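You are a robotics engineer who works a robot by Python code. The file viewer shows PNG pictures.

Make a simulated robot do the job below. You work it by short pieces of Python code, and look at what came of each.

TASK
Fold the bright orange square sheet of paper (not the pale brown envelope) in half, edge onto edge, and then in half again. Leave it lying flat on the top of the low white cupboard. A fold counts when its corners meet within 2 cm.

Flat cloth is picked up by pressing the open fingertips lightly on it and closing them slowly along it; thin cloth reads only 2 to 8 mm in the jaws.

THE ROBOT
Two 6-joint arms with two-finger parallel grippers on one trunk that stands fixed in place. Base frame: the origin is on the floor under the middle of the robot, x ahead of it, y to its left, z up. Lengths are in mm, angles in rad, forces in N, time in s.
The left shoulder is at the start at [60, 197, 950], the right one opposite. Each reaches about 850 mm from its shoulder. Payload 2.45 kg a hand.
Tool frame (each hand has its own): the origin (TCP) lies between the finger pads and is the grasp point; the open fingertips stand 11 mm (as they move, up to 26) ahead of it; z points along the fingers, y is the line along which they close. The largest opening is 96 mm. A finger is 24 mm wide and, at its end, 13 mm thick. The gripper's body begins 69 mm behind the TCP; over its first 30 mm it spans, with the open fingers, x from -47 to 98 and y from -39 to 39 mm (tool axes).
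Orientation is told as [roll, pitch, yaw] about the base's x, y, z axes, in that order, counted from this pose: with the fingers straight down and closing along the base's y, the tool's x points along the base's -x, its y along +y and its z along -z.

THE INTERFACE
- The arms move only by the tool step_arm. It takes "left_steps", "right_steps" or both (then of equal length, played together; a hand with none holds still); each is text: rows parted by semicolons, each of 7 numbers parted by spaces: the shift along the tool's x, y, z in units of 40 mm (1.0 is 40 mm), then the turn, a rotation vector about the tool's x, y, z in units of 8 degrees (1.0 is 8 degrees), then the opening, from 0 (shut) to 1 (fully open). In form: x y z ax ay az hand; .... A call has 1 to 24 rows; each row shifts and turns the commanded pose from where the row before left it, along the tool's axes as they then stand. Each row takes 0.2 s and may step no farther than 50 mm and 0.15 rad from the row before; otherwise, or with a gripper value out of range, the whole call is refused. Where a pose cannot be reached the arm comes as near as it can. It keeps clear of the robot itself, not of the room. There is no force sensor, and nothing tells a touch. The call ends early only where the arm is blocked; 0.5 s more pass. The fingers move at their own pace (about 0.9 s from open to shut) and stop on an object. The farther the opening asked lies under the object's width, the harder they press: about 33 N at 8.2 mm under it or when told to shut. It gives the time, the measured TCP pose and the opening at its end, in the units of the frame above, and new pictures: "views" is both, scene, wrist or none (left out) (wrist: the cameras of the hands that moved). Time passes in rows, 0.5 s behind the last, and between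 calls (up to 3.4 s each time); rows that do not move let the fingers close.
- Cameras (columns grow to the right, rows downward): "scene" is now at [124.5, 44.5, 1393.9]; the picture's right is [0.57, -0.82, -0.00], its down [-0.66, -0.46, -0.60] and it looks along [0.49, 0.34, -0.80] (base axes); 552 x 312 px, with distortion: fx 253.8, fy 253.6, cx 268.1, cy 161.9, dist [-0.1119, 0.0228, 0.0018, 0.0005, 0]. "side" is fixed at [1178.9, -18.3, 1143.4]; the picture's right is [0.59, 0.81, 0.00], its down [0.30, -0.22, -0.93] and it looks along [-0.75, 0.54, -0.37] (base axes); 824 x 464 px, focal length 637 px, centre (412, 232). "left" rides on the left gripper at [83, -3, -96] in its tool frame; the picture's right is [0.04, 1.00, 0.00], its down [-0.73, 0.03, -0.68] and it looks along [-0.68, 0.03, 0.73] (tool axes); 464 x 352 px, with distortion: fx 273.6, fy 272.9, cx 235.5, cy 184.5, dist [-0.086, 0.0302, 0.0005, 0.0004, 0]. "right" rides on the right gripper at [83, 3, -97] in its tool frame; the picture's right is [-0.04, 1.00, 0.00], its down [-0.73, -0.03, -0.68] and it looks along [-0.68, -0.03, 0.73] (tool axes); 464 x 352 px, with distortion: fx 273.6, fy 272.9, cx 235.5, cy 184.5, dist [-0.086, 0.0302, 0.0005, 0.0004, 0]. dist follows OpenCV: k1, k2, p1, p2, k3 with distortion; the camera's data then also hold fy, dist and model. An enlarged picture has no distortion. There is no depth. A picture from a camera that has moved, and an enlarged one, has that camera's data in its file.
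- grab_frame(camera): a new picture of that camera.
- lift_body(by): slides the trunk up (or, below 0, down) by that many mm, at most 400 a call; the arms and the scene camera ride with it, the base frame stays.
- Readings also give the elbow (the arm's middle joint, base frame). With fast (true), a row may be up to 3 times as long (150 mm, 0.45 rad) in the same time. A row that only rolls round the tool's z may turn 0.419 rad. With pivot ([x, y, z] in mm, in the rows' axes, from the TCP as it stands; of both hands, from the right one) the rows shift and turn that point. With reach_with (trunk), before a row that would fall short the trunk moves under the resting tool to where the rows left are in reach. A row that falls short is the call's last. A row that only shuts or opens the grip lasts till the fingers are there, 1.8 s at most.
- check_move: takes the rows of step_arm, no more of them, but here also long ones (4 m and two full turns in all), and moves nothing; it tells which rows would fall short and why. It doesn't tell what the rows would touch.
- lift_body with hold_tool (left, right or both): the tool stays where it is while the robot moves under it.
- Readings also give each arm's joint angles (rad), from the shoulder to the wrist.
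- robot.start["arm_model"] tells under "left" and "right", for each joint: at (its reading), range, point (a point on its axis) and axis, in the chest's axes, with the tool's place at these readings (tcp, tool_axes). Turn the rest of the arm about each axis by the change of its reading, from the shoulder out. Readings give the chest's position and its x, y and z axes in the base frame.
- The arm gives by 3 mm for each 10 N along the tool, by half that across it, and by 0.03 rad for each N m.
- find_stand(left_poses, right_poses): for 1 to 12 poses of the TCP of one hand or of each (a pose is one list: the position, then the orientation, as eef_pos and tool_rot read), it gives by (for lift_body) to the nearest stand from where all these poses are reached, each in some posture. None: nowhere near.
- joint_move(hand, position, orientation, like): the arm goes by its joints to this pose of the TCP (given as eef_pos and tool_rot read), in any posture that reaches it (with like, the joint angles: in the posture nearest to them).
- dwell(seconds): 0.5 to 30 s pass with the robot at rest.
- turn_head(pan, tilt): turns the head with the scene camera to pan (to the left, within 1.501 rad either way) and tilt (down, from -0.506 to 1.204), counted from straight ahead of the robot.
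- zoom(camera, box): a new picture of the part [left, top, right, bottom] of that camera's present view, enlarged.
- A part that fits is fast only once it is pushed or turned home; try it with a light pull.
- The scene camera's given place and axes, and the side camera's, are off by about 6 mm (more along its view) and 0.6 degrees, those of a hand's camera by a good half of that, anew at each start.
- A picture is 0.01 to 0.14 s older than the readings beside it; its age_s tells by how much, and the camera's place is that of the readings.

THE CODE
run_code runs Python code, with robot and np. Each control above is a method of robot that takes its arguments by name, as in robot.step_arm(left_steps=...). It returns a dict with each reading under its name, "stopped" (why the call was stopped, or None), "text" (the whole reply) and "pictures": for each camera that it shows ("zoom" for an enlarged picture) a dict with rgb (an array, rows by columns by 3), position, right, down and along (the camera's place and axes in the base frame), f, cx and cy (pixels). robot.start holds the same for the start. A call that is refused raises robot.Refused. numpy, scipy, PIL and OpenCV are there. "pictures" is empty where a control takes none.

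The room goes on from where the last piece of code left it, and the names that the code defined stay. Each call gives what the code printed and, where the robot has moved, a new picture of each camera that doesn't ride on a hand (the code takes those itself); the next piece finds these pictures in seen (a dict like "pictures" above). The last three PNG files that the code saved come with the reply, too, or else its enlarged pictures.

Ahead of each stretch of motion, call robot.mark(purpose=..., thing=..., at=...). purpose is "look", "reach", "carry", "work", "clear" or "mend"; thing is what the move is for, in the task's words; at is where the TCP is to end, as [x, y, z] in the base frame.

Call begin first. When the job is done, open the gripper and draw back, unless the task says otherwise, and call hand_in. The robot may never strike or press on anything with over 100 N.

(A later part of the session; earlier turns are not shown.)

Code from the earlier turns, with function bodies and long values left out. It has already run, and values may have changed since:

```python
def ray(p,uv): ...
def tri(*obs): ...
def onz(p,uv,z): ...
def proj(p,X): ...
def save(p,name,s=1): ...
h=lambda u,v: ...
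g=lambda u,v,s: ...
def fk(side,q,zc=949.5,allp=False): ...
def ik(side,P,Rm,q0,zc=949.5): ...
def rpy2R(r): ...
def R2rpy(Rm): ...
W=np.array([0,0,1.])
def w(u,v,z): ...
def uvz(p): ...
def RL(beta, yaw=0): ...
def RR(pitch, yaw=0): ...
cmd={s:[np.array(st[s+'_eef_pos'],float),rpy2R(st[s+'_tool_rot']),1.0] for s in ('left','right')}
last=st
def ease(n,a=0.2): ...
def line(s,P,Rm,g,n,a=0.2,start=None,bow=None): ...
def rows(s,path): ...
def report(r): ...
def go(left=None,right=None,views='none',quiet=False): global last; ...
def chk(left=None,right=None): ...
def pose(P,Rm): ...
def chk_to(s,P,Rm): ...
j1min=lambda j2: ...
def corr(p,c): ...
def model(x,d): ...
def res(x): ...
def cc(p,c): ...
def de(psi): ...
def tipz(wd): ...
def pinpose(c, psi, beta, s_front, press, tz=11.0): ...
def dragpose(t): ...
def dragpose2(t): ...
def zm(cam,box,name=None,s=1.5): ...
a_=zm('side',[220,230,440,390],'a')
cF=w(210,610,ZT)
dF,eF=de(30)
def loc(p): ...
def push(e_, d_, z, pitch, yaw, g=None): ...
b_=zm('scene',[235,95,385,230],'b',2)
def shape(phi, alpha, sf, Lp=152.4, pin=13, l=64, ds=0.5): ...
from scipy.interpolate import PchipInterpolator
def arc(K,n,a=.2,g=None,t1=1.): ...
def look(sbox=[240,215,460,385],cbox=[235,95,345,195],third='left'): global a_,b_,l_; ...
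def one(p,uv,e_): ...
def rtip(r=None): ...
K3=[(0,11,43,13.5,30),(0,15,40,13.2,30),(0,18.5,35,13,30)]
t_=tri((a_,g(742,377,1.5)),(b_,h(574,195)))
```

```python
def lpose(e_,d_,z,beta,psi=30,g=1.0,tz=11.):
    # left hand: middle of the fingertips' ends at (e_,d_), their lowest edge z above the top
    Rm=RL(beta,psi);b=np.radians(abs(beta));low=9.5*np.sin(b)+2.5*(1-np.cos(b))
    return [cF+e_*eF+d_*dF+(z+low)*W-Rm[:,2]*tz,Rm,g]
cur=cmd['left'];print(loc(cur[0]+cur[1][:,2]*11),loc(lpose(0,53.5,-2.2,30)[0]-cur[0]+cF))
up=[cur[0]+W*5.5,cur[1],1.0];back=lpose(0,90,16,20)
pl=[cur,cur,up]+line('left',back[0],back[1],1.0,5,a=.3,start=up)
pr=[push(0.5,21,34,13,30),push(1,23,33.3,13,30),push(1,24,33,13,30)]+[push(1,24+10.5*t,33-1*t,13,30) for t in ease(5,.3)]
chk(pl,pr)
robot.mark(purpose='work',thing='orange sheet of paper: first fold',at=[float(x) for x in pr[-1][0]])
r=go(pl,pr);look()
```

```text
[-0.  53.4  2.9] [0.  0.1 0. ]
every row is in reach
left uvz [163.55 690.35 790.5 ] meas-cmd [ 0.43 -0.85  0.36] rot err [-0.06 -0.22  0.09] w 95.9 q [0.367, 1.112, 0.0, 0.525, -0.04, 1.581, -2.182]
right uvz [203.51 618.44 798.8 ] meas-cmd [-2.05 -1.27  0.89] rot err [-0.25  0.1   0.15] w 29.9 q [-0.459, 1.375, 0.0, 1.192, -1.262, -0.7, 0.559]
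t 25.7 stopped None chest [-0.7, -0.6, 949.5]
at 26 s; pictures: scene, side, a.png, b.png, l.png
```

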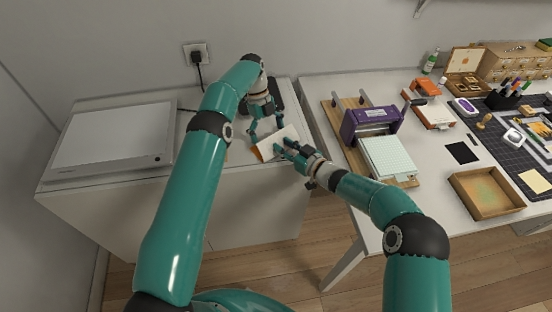

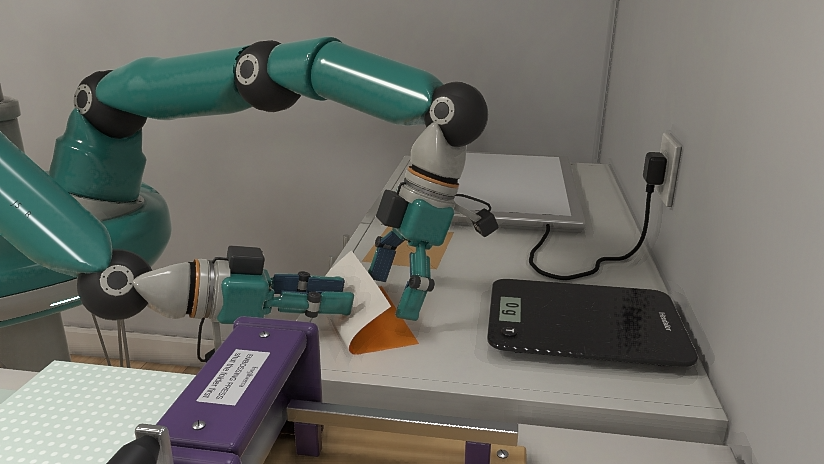

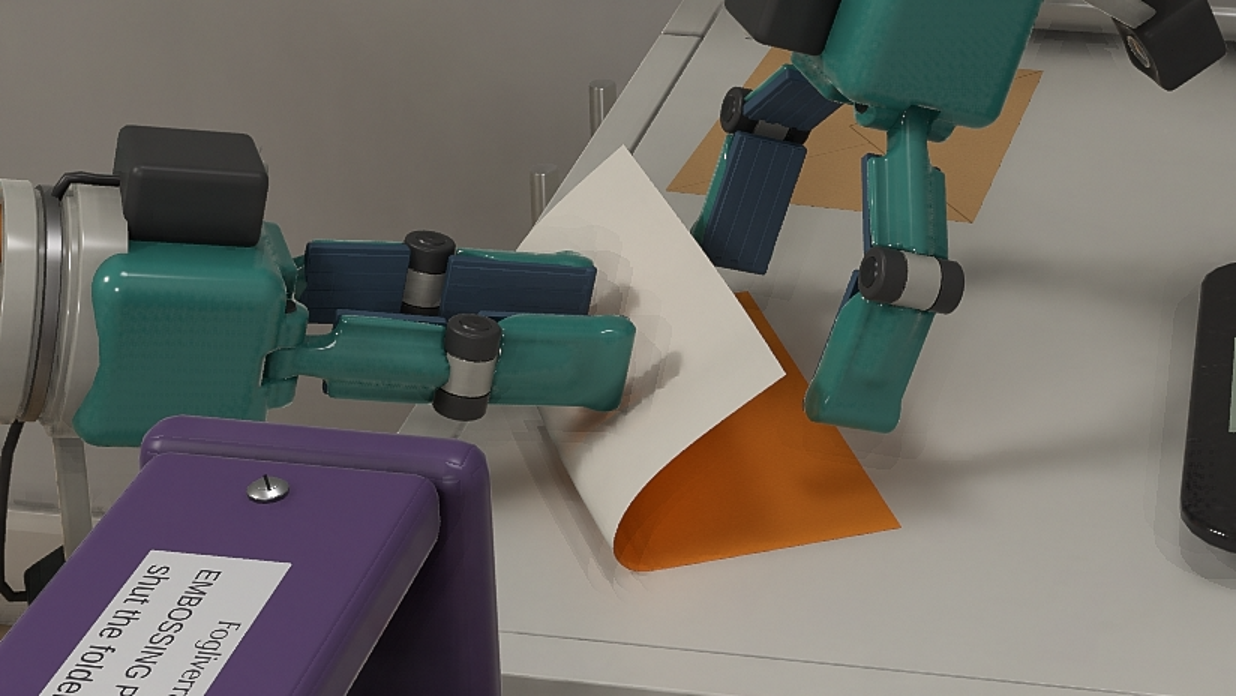

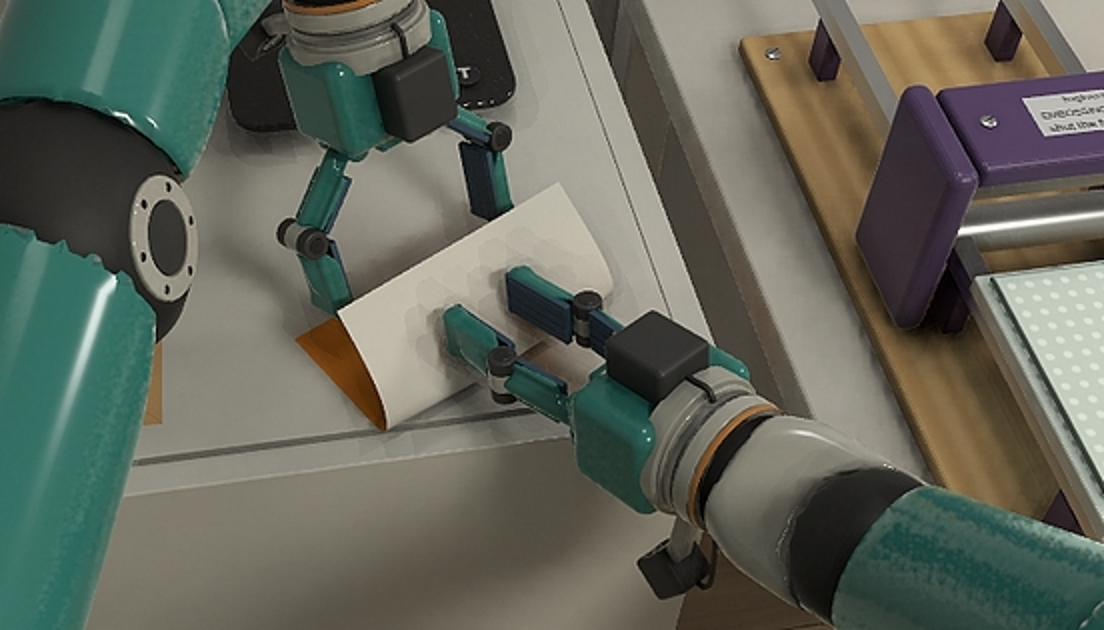

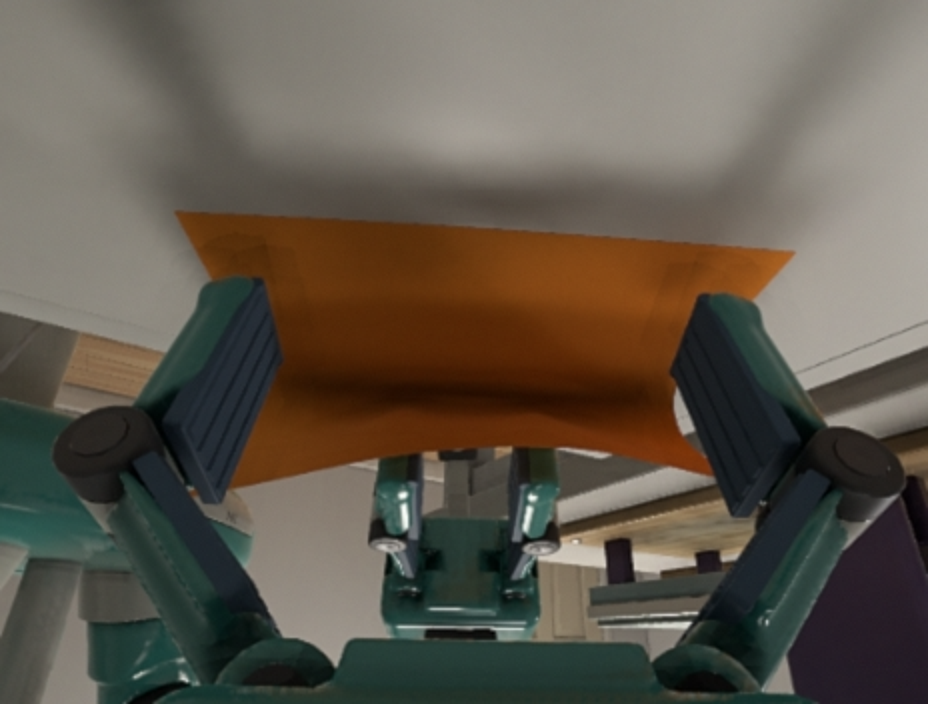

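```python
for nm,o in [('top L',[(a_,g(624,145,1.5)),(b_,h(337,312))]),('top R',[(a_,g(785,375,1.5)),(b_,h(558,182))]),('bot L',[(l_,h(175,211)),(b_,h(295,340))]),('bot R',[(a_,g(901,527,1.5)),(l_,h(795,252))])]:
    t_=tri(*o);print(nm,loc(t_[0]),t_[1])
print([one(a_,g(u_,v_,1.5),76) for u_,v_ in [(901,527),(700,561),(640,571),(622,566),(614,543),(630,503),(670,460),(720,420),(785,375)]])
print('mid edge',one(l_,h(480,447),0),rtip())
look()
```

```text
top L [-74.5  61.9  58. ] [0.2, 0.2]
top R [74.9 63.5 51.9] [0.0, 0.0]
bot L [-73.2 101.9  -0.5] [0.3, 0.3]
bot R [79.3 95.9  0.9] [0.6, 0.6]
[array([76. , 96.6, -0.9]), array([76. , 38.7,  0.9]), array([76. , 22.1,  1.5]), array([76. , 17.2,  4.1]), array([76. , 15.2, 11.6]), array([76. , 19.9, 22.7]), array([76. , 31.1, 33.4]), array([76. , 45. , 42.6]), array([76. , 63.1, 52.6])]
mid edge [  0.  108.7  58.5] (array([-1.5, 34.4, 32.8]), array([-1.5, 30.9, 22.3]))
at 26 s; pictures: a.png, b.png, l.png
```

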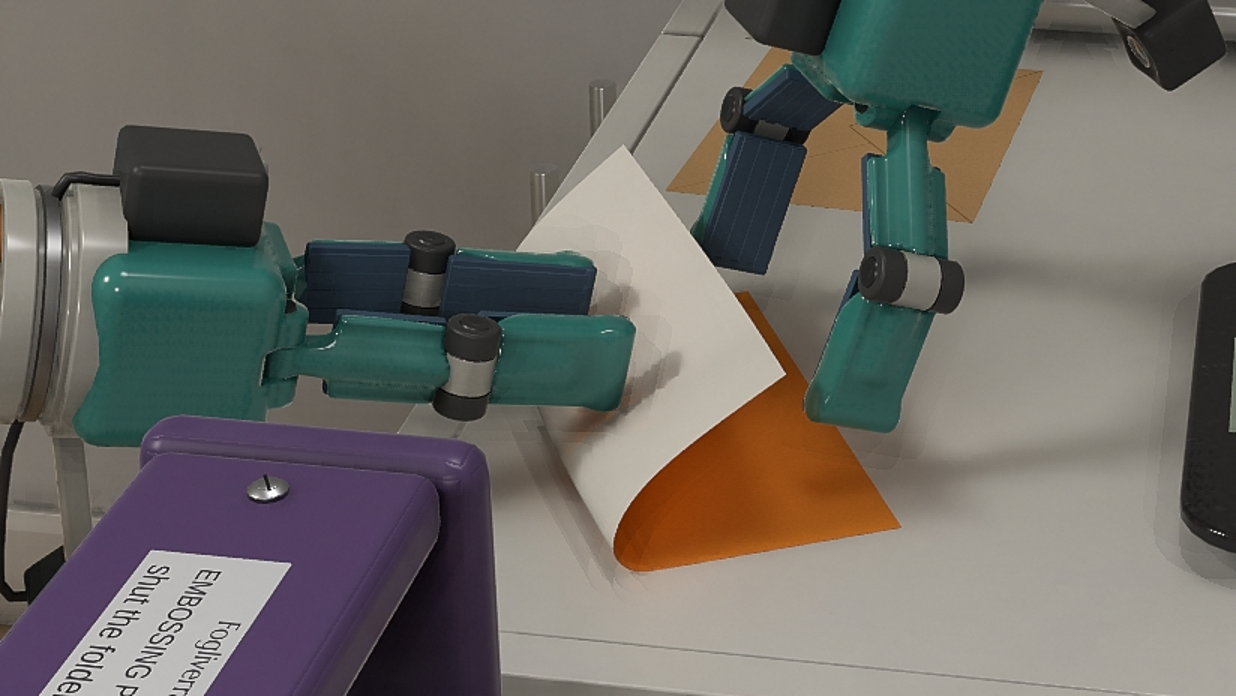

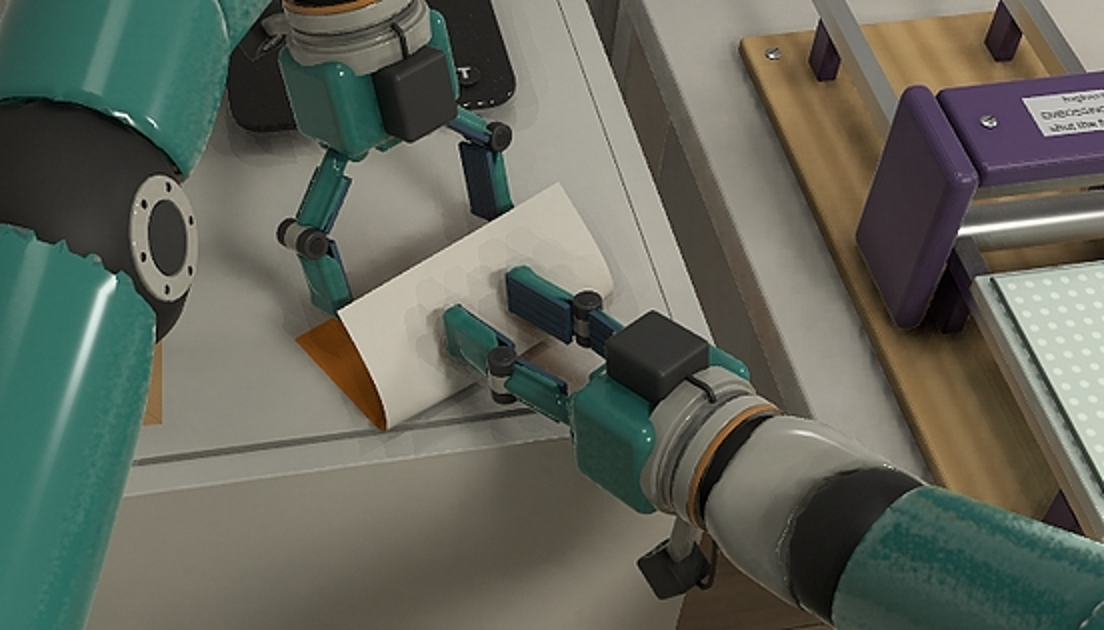

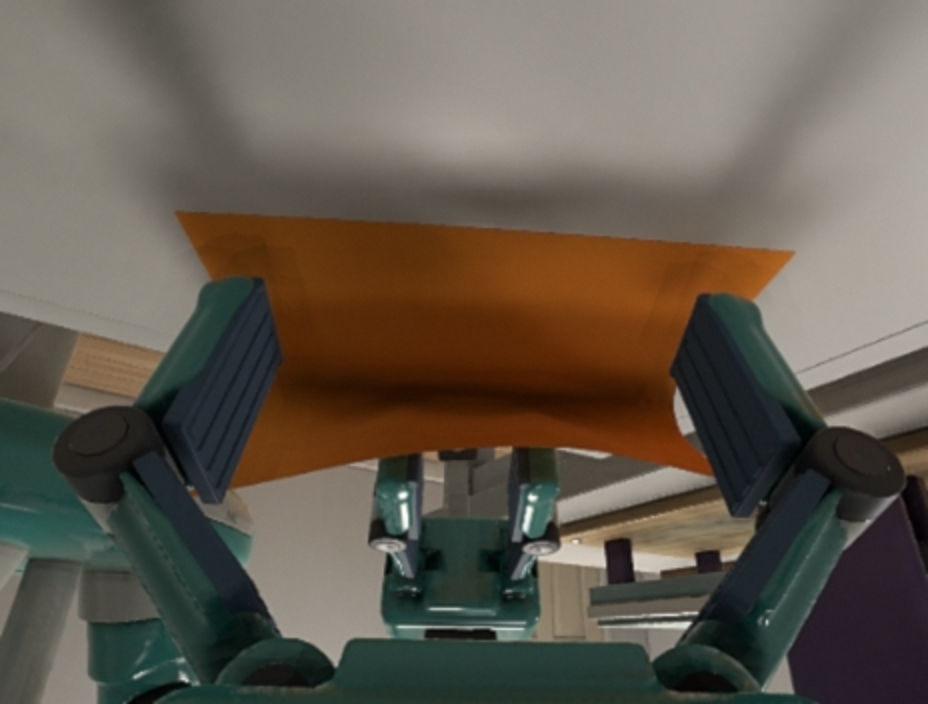

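```python
for e_,d_,z,p,yw in [(3,57,32,13,30),(3,57,11,12,30),(3,57,11,12,28),(3,57,11,12,32),(3,57,11,10,30),(3,62,11,12,30),(6,57,11,12,29)]:
    P,Rm,_=push(e_,d_,z,p,yw);q,er=ik('right',P,Rm,last['right_joint angles'])
    print(e_,d_,z,p,yw,round(q[0]-j1min(q[1]),3),chk_to('right',P,Rm)[:130],'cam',uvz(P+Rm@[83,0,-97]).round())
```

```text
3 57 32 13 30 -0.021 right hand would fall short: row 1 (row 1: the arm would meet the robot's body; short by 4.0 mm and 0.0 rad; the last pose is in r cam [253. 542. 739.]
3 57 11 12 30 -0.024 right hand would fall short: row 1 (row 1: the arm would meet the robot's body; short by 6.0 mm and 0.0 rad; the last pose is in r cam [252. 543. 715.]
3 57 11 12 28 -0.029 right hand would fall short: row 1 (row 1: the arm would meet the robot's body; short by 9.0 mm and 0.017 rad; no clear posture re cam [248. 541. 715.]
3 57 11 12 32 -0.021 right hand would fall short: row 1 (row 1: the arm would meet the robot's body; short by 5.0 mm and 0.0 rad; the last pose is in r cam [256. 545. 715.]
3 57 11 10 30 -0.024 right hand would fall short: row 1 (row 1: the arm would meet the robot's body; short by 7.0 mm and 0.017 rad; the last pose is in cam [251. 545. 711.]
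3 62 11 12 30 -0.036 right hand would fall short: row 1 (row 1: the arm would meet the robot's body; short by 13.0 mm and 0.0 rad; no clear posture rea cam [250. 547. 715.]
6 57 11 12 29 -0.025 right hand would fall short: row 1 (row 1: the arm would meet the robot's body; short by 8.0 mm and 0.0 rad; the last pose is in r cam [253. 543. 715.]
at 26 s; pictures: scene, side
```

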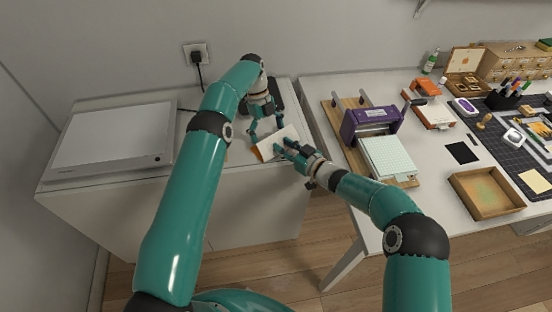

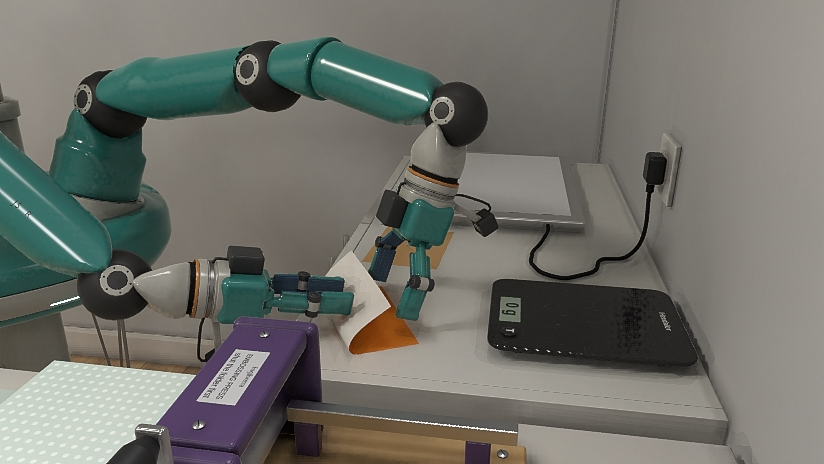

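```python
for zc in (949.5,910,880,850,820):
    o=[]
    for e_,d_,z,p,yw in [(3,57,32,13,30),(3,57,11,12,29),(3,50,11,12,29)]:
        P,Rm,_=push(e_,d_,z,p,yw);q,er=ik('right',P,Rm,last['right_joint angles'],zc);o.append(round(q[0]-j1min(q[1]),3))
    for pz in (lpose(0,53,0,30),lpose(0,90,16,20),lpose(0,115,16,10),lpose(0,85,0,15)):
        q,er=ik('left',pz[0],pz[1],last['left_joint angles'],zc);o.append((round(q[3],2),round(er,1)))
    print(zc,o)
print(robot.find_stand(right_poses=[pose(*push(3,58,32,13,30)[:2]),pose(*push(3,58,10,12,29)[:2])])['text'])
```

```text
949.5 [np.float64(-0.021), np.float64(-0.026), np.float64(-0.011), (np.float64(0.53), np.float64(0.0)), (np.float64(0.49), np.float64(0.0)), (np.float64(0.64), np.float64(0.0)), (np.float64(0.75), np.float64(0.0))]
910 [np.float64(-0.017), np.float64(-0.021), np.float64(-0.006), (np.float64(0.48), np.float64(0.0)), (np.float64(0.35), np.float64(0.0)), (np.float64(0.56), np.float64(0.0)), (np.float64(0.7), np.float64(0.0))]
880 [np.float64(-0.016), np.float64(-0.018), np.float64(-0.004), (np.float64(0.36), np.float64(0.0)), (np.float64(0.23), np.float64(2.7)), (np.float64(0.43), np.float64(0.0)), (np.float64(0.64), np.float64(0.0))]
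850 [np.float64(-0.01), np.float64(-0.015), np.float64(0.001), (np.float64(0.23), np.float64(2.4)), (np.float64(0.23), np.float64(7.1)), (np.float64(0.23), np.float64(2.5)), (np.float64(0.53), np.float64(0.0))]
820 [np.float64(-0.006), np.float64(-0.01), np.float64(0.006), (np.float64(0.23), np.float64(6.9)), (np.float64(0.23), np.float64(12.6)), (np.float64(0.23), np.float64(8.2)), (np.float64(0.23), np.float64(0.3))]
by: None
at 26 s; pictures: scene, side
```

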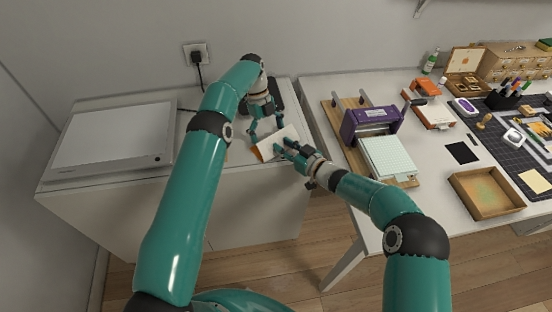

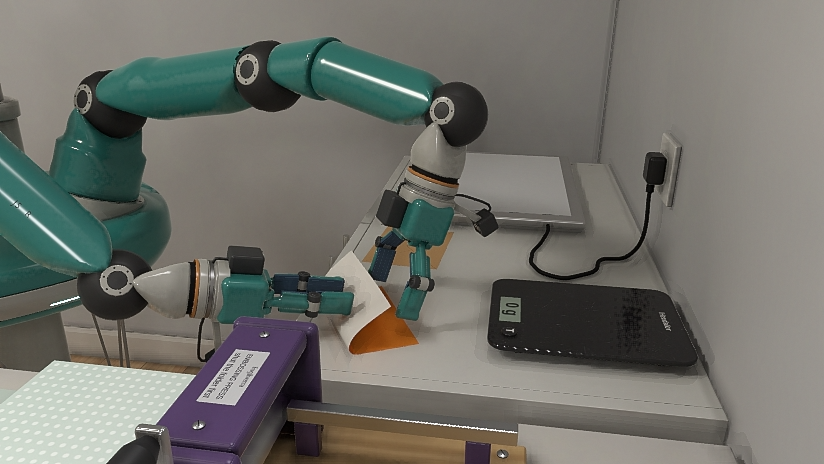

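```python
A0=lpose(3,83.8,3,22,27.8);A1=lpose(3,83.8,-1.6,22,27.8);A2=lpose(0.5,67.5,-1.6,26.5,30)
pl=line('left',A0[0],A0[1],1.0,3,a=.3)+[A1,A1]
pl+=line('left',A2[0],A2[1],1.0,6,a=.3,start=A1)
pr=[cmd['right']]*5+[push(1+.5*t,34.5,32+2.5*t,13,30) for t in ease(6,.3)]
chk(pl,pr)
robot.mark(purpose='mend',thing='bottom layer of the orange sheet: slide it back under the flap',at=[float(x) for x in A2[0]])
r=go(pl,pr);look()
```

```text
every row is in reach
left uvz [173.67 673.17 774.  ] meas-cmd [-0.56  0.21  0.85] rot err [-0.15 -0.03  0.24] w 95.9 q [0.384, 1.159, 0.0, 0.504, 0.049, 1.621, -2.194]
right uvz [203.01 620.49 803.1 ] meas-cmd [-2.97  0.53  2.69] rot err [-0.15  0.15  0.26] w 29.9 q [-0.459, 1.368, 0.0, 1.194, -1.264, -0.698, 0.564]
t 28.2 stopped None chest [-1.1, -0.8, 949.5]
at 28 s; pictures: scene, side, a.png, b.png, l.png
```

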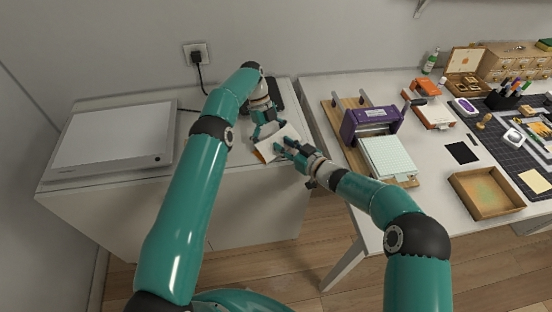

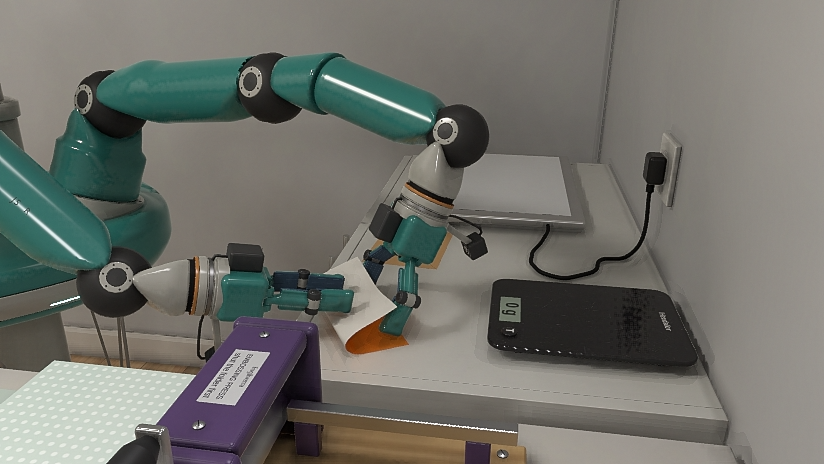

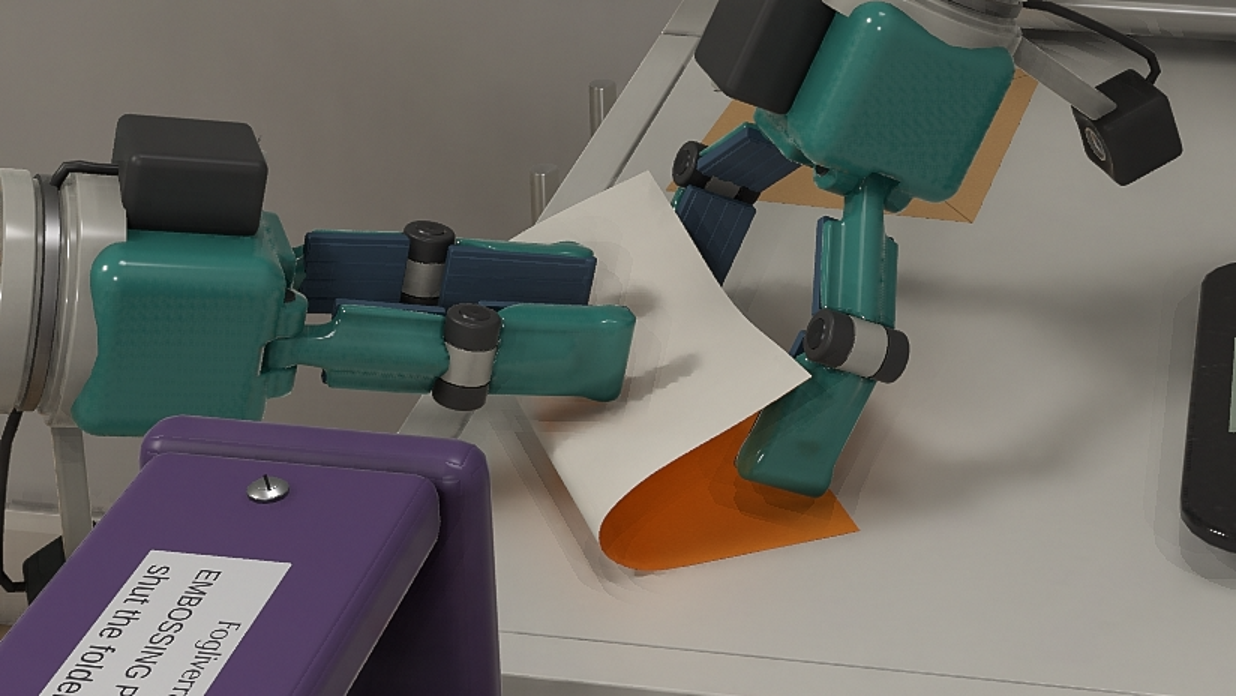

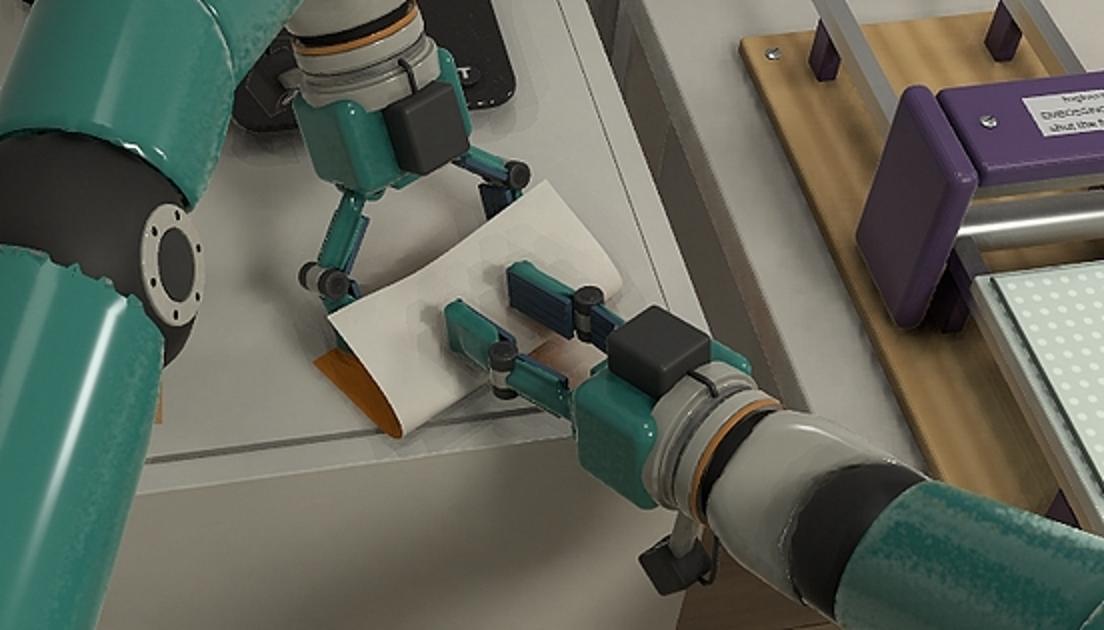

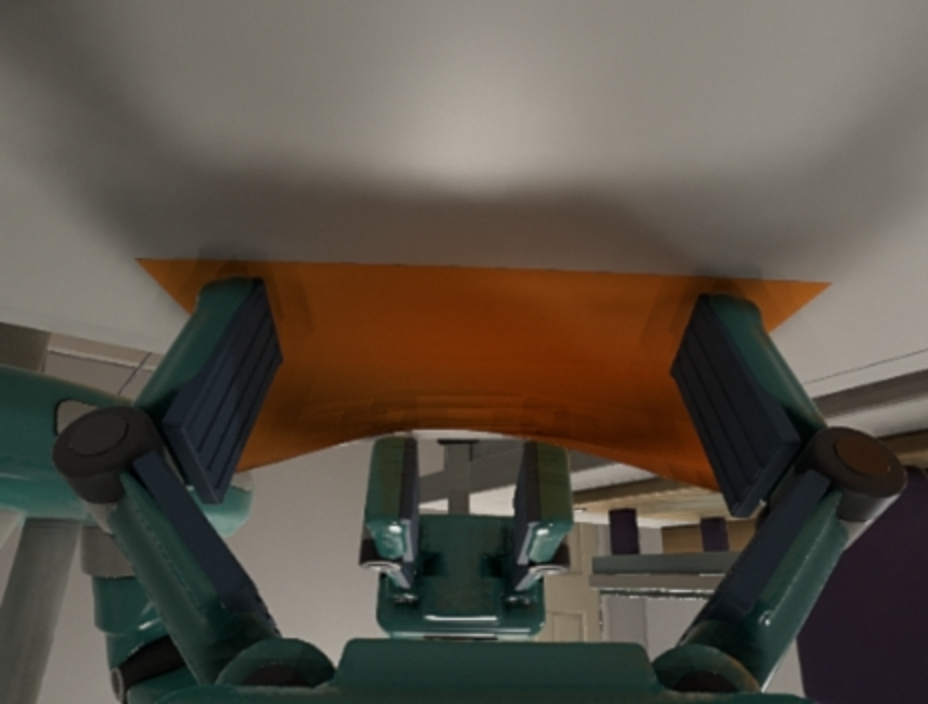

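```python
for nm,o in [('top L',[(a_,g(649,171,1.5)),(b_,h(328,316))]),('top R',[(a_,g(812,376,1.5)),(b_,h(547,179))]),('bot L',[(l_,h(134,259)),(b_,h(313,362))]),('bot R',[(a_,g(861,531,1.5)),(l_,h(832,283))])]:
    t_=tri(*o);print(nm,loc(t_[0]),t_[1])
pts=np.array([one(a_,g(u_,v_,1.5),76) for u_,v_ in [(861,531),(720,558),(650,570),(615,562),(599,535),(615,503),(660,467),(730,428),(812,376)]]);print(pts,np.cumsum(np.linalg.norm(np.diff(pts,axis=0),axis=1)))
t_=tri((l_,h(480,430)),(b_,h(441,258)));print('mid',loc(t_[0]),t_[1]);print(rtip())
```

```text
top L [-74.5  69.8  48. ] [0.2, 0.2]
top R [74.  71.1 49.5] [0.4, 0.4]
bot L [-76.1  83.7   0.3] [0.4, 0.4]
bot R [77.4 84.7  1. ] [0.4, 0.4]
[[76.  84.8  0.4]
 [76.  44.3  0.6]
 [76.  24.8  1.2]
 [76.  15.3  5.8]
 [76.  11.3 14.9]
 [76.  15.9 23.6]
 [76.  28.3 31.8]
 [76.  47.7 39.7]
 [76.  70.7 50.9]] [ 40.5   60.01  70.56  80.51  90.35 105.21 126.16 151.74]
mid [ 1.3 73.3 34. ] [1.3, 1.3]
(array([-0.9, 36.4, 37.2]), array([-1. , 33. , 26.7]))
at 28 s; pictures: none, as the robot has not moved
```

```python
cur=cmd['left'];up=[cur[0]+W*5.5,cur[1],1.0];back=lpose(0,102,26,13)
pl=[up,up]+line('left',back[0],back[1],1.0,7,a=.3,start=up,bow=dF*3-W*4)
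chk(pl)
robot.mark(purpose='clear',thing='orange sheet of paper: left fingers out from under the flap',at=[float(x) for x in back[0]])
r=go(pl);look()
```

```text
every row is in reach
left uvz [158.75 699.26 799.6 ] meas-cmd [ 0.98 -1.22  0.28] rot err [-0.35 -0.33  0.17] w 95.9 q [0.34, 1.033, 0.0, 0.651, -0.134, 1.473, -2.147]
right uvz [203.08 620.84 802.7 ] meas-cmd [-2.9   0.89  2.29] rot err [-0.15  0.15  0.15] w 29.9 q [-0.461, 1.368, 0.0, 1.194, -1.264, -0.698, 0.564]
t 30.3 stopped None chest [-0.6, -0.6, 949.5]
at 30 s; pictures: scene, side, a.png, b.png, l.png
```

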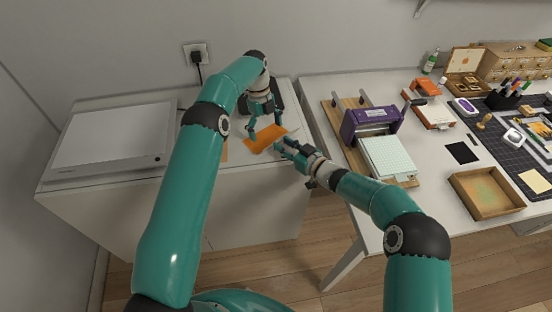

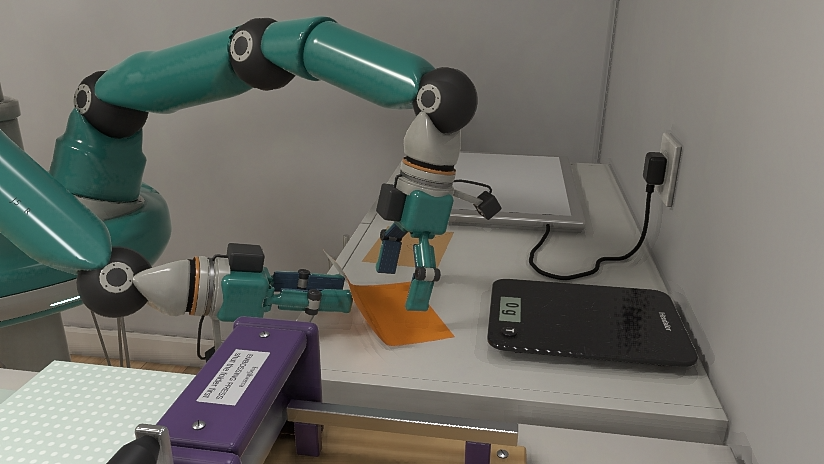

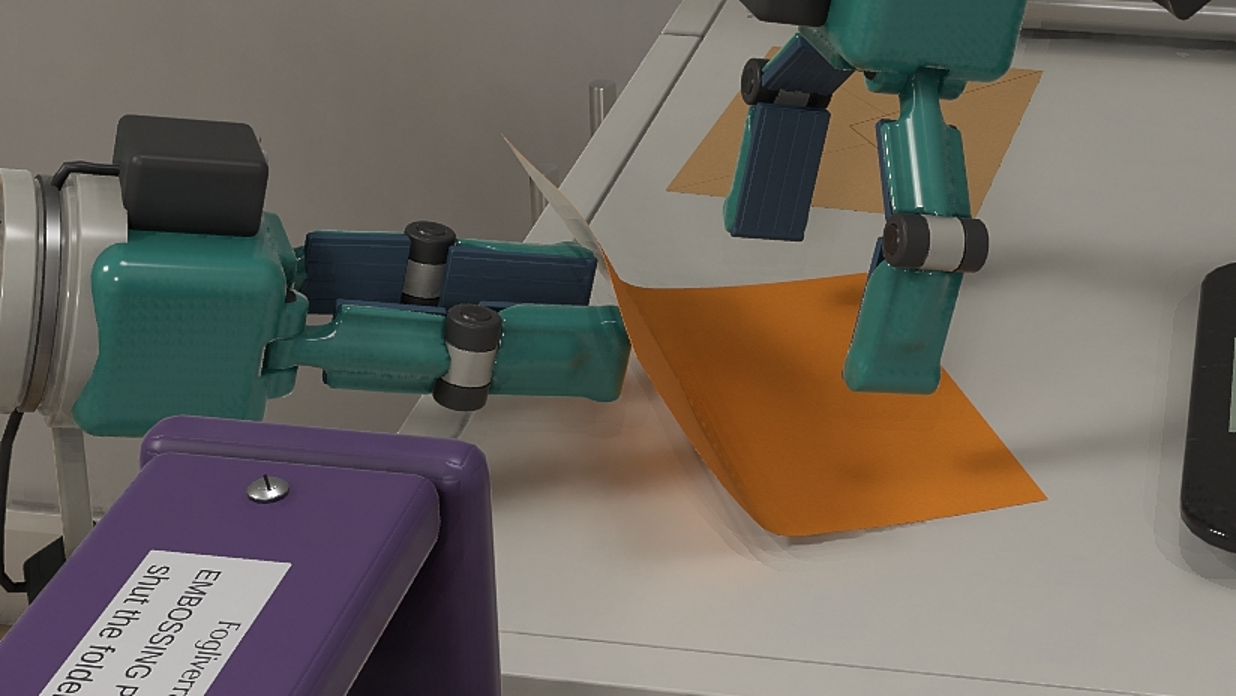

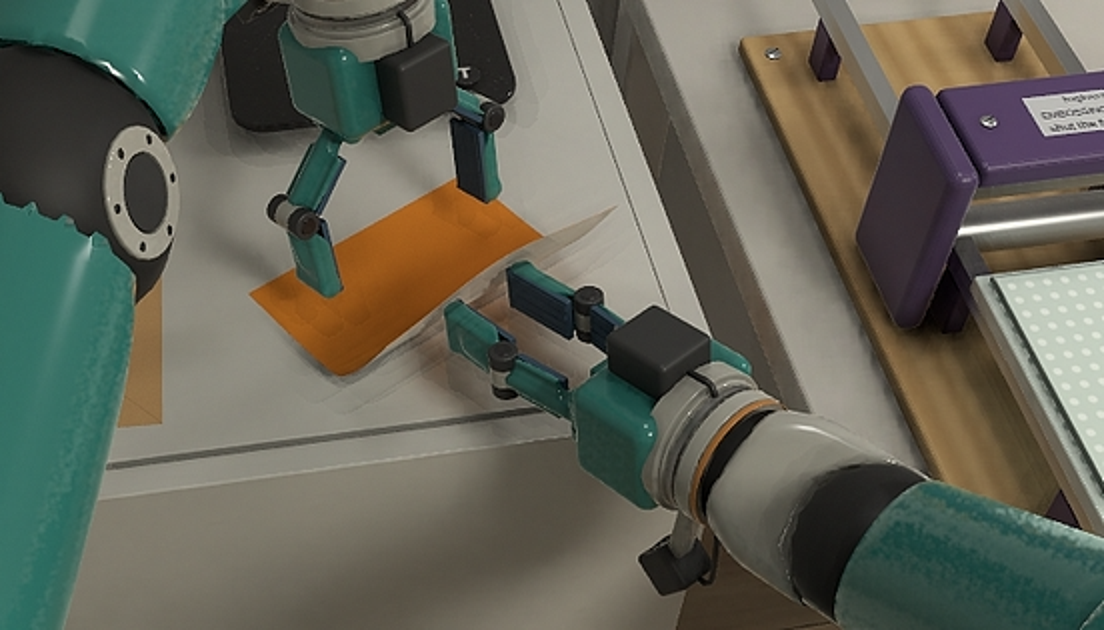

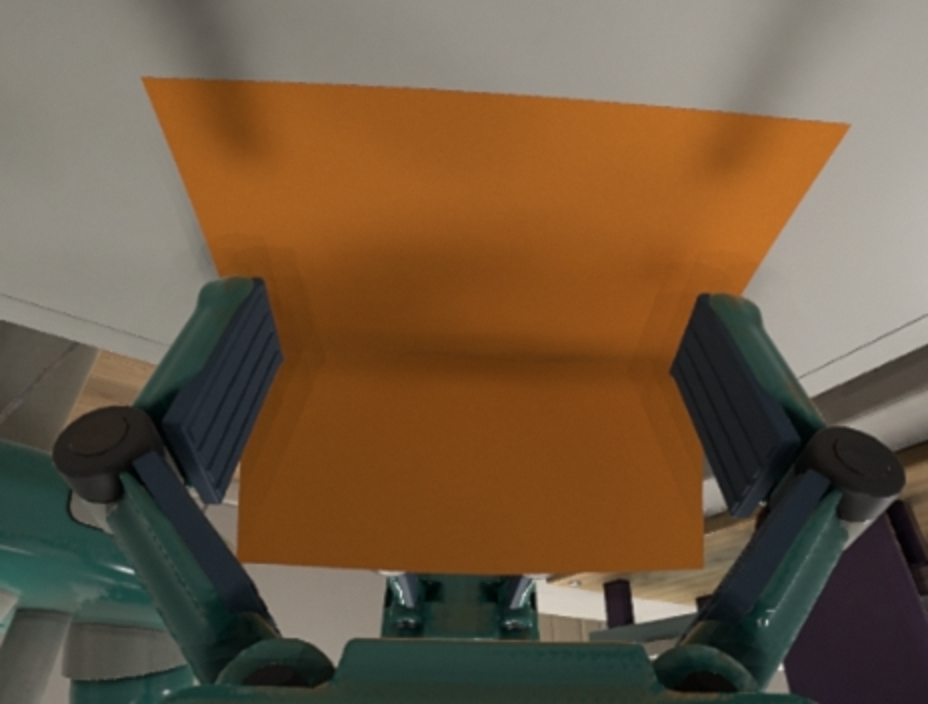

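```python
for nm,o in [('top L',[(a_,g(501,133,1.5)),(l_,h(237,562))]),('top R',[(l_,h(703,568)),(b_,h(618,205))]),('bot L',[(l_,h(141,77)),(b_,h(248,294))]),('bot R',[(a_,g(1047,499,1.5)),(l_,h(851,124))])]:
    t_=tri(*o);print(nm,loc(t_[0]),t_[1])
pts=np.array([one(a_,g(u_,v_,1.5),77) for u_,v_ in [(1047,499),(930,520),(840,533),(800,537),(775,534),(755,519),(720,478),(680,424),(640,358)]]);print(pts,np.cumsum(np.linalg.norm(np.diff(pts,axis=0),axis=1)))
print(rtip())
a2=zm('side',[330,280,470,370],'a2');r_=cc(robot.grab_frame(camera='right')['pictures']['right'],'right');save(r_,'r.png',2);l2=zm('left',[100,120,380,300],'l2',2.4)
```

```text
top L [-74.6  23.5  67.3] [0.5, 0.5]
top R [77.2 22.6 65. ] [0.2, 0.2]
bot L [-73.4 144.1  -0.4] [0.1, 0.1]
bot R [ 79.  140.2   0.5] [0.8, 0.8]
[[ 77.  140.3  -0.5]
 [ 77.  104.8   0.2]
 [ 77.   78.3   1.7]
 [ 77.   66.8   2.9]
 [ 77.   59.6   5.4]
 [ 77.   54.   11.3]
 [ 77.   44.4  25.8]
 [ 77.   33.8  44.1]
 [ 77.   23.5  65.4]] [ 35.51  62.05  73.61  81.23  89.37 106.76 127.91 151.57]
(array([-0.7, 36.7, 36.8]), array([-0.7, 33.3, 26.3]))
at 30 s; pictures: a2.png, r.png, l2.png
```

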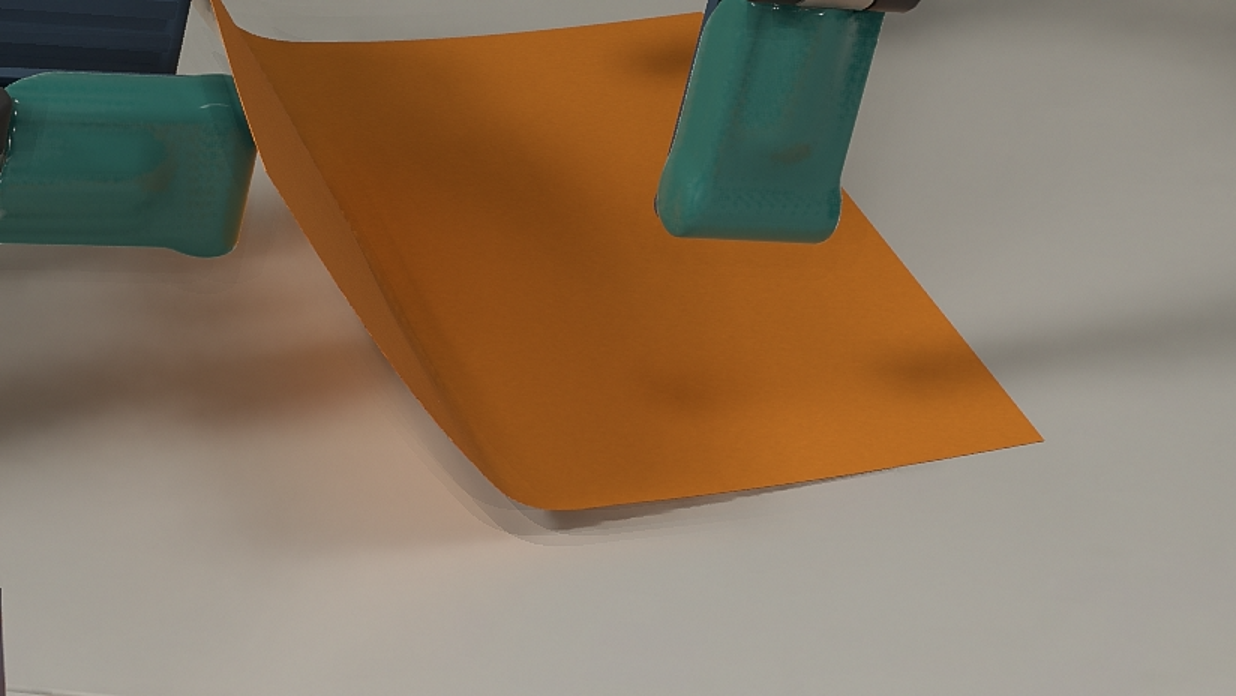

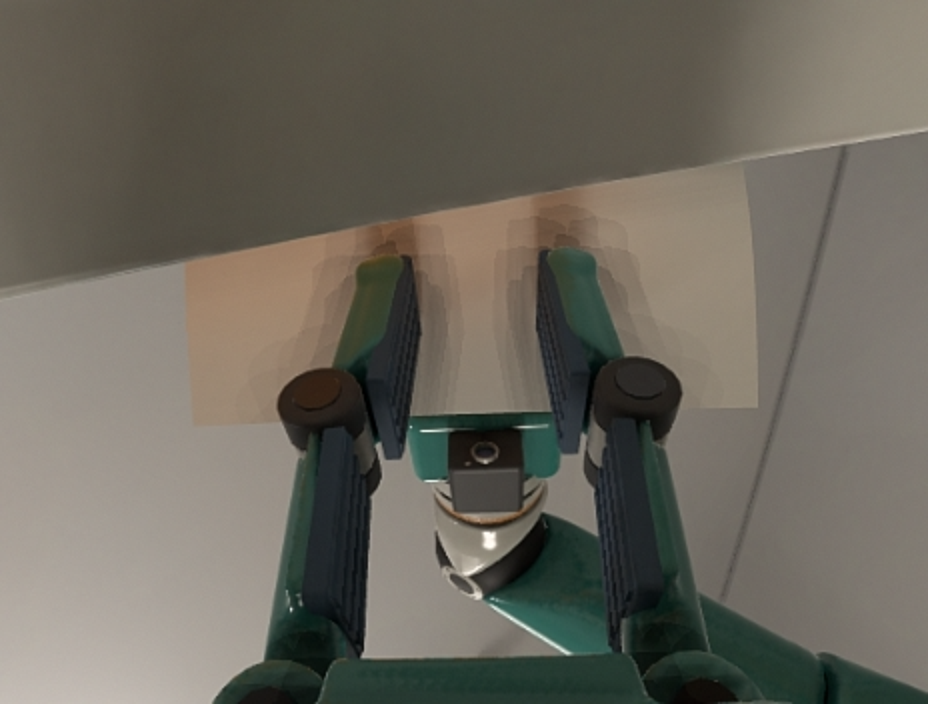

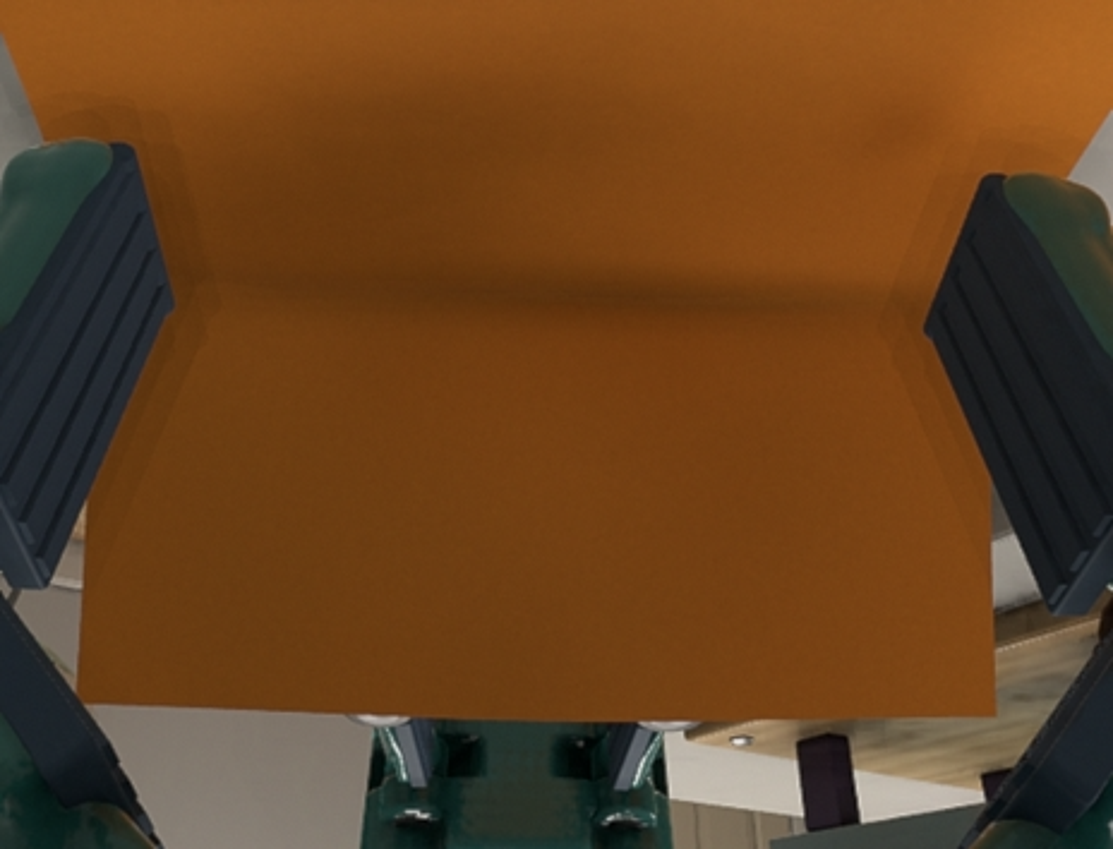

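```python
A0=lpose(2.6,127.8,4,9,28.5);A1=lpose(2.6,127.8,-2.2,9,28.5)
def slide(t): return lpose(2.6-2.3*t,127.8-62*t,-2.2,9+18.5*t,28.5+1.5*t)
pl=line('left',A0[0],A0[1],1.0,5,a=.3,bow=W*3)+[A1,A1]
ts=ease(13,.25);pl+=[slide(t) for t in ts]
zf=PchipInterpolator([0,.35,.6,.82,1],[34.5,39.5,38,32,27])
pr=[cmd['right']]*7+[push(1.5,34.5,float(zf(t)),13,30) for t in ts]
q=last['left_joint angles']
for p_ in pl[4::3]:
    q,er=ik('left',p_[0],p_[1],q);print(q,round(er,1))
chk(pl,pr)
robot.mark(purpose='mend',thing='orange sheet of paper: pin the back edge and close the first fold again',at=[float(x) for x in pl[-1][0]])
r=go(pl,pr);look()
```

```text
[ 0.36  1.13  0.    0.51 -0.2   1.47 -2.19] 0.0
[ 0.36  1.14  0.    0.52 -0.2   1.46 -2.19] 0.0
[ 0.37  1.15  0.    0.49 -0.14  1.52 -2.2 ] 0.0
[ 0.38  1.17  0.    0.47 -0.06  1.58 -2.2 ] 0.0
[ 0.38  1.18  0.    0.46  0.02  1.63 -2.2 ] 0.0
[ 0.39  1.19  0.    0.47  0.06  1.64 -2.2 ] 0.0
every row is in reach
left uvz [174.58 671.12 775.7 ] meas-cmd [-0.24 -0.42  3.07] rot err [ 0.27 -0.14  0.11] w 95.9 q [0.387, 1.15, 0.0, 0.527, 0.061, 1.614, -2.201]
right uvz [205.34 618.58 794.3 ] meas-cmd [-0.64 -1.38  1.39] rot err [-0.08  0.15  0.04] w 29.9 q [-0.456, 1.388, 0.0, 1.182, -1.262, -0.702, 0.557]
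t 34.6 stopped None chest [-1.2, -0.9, 949.5]
at 35 s; pictures: scene, side, a.png, b.png, l.png
```

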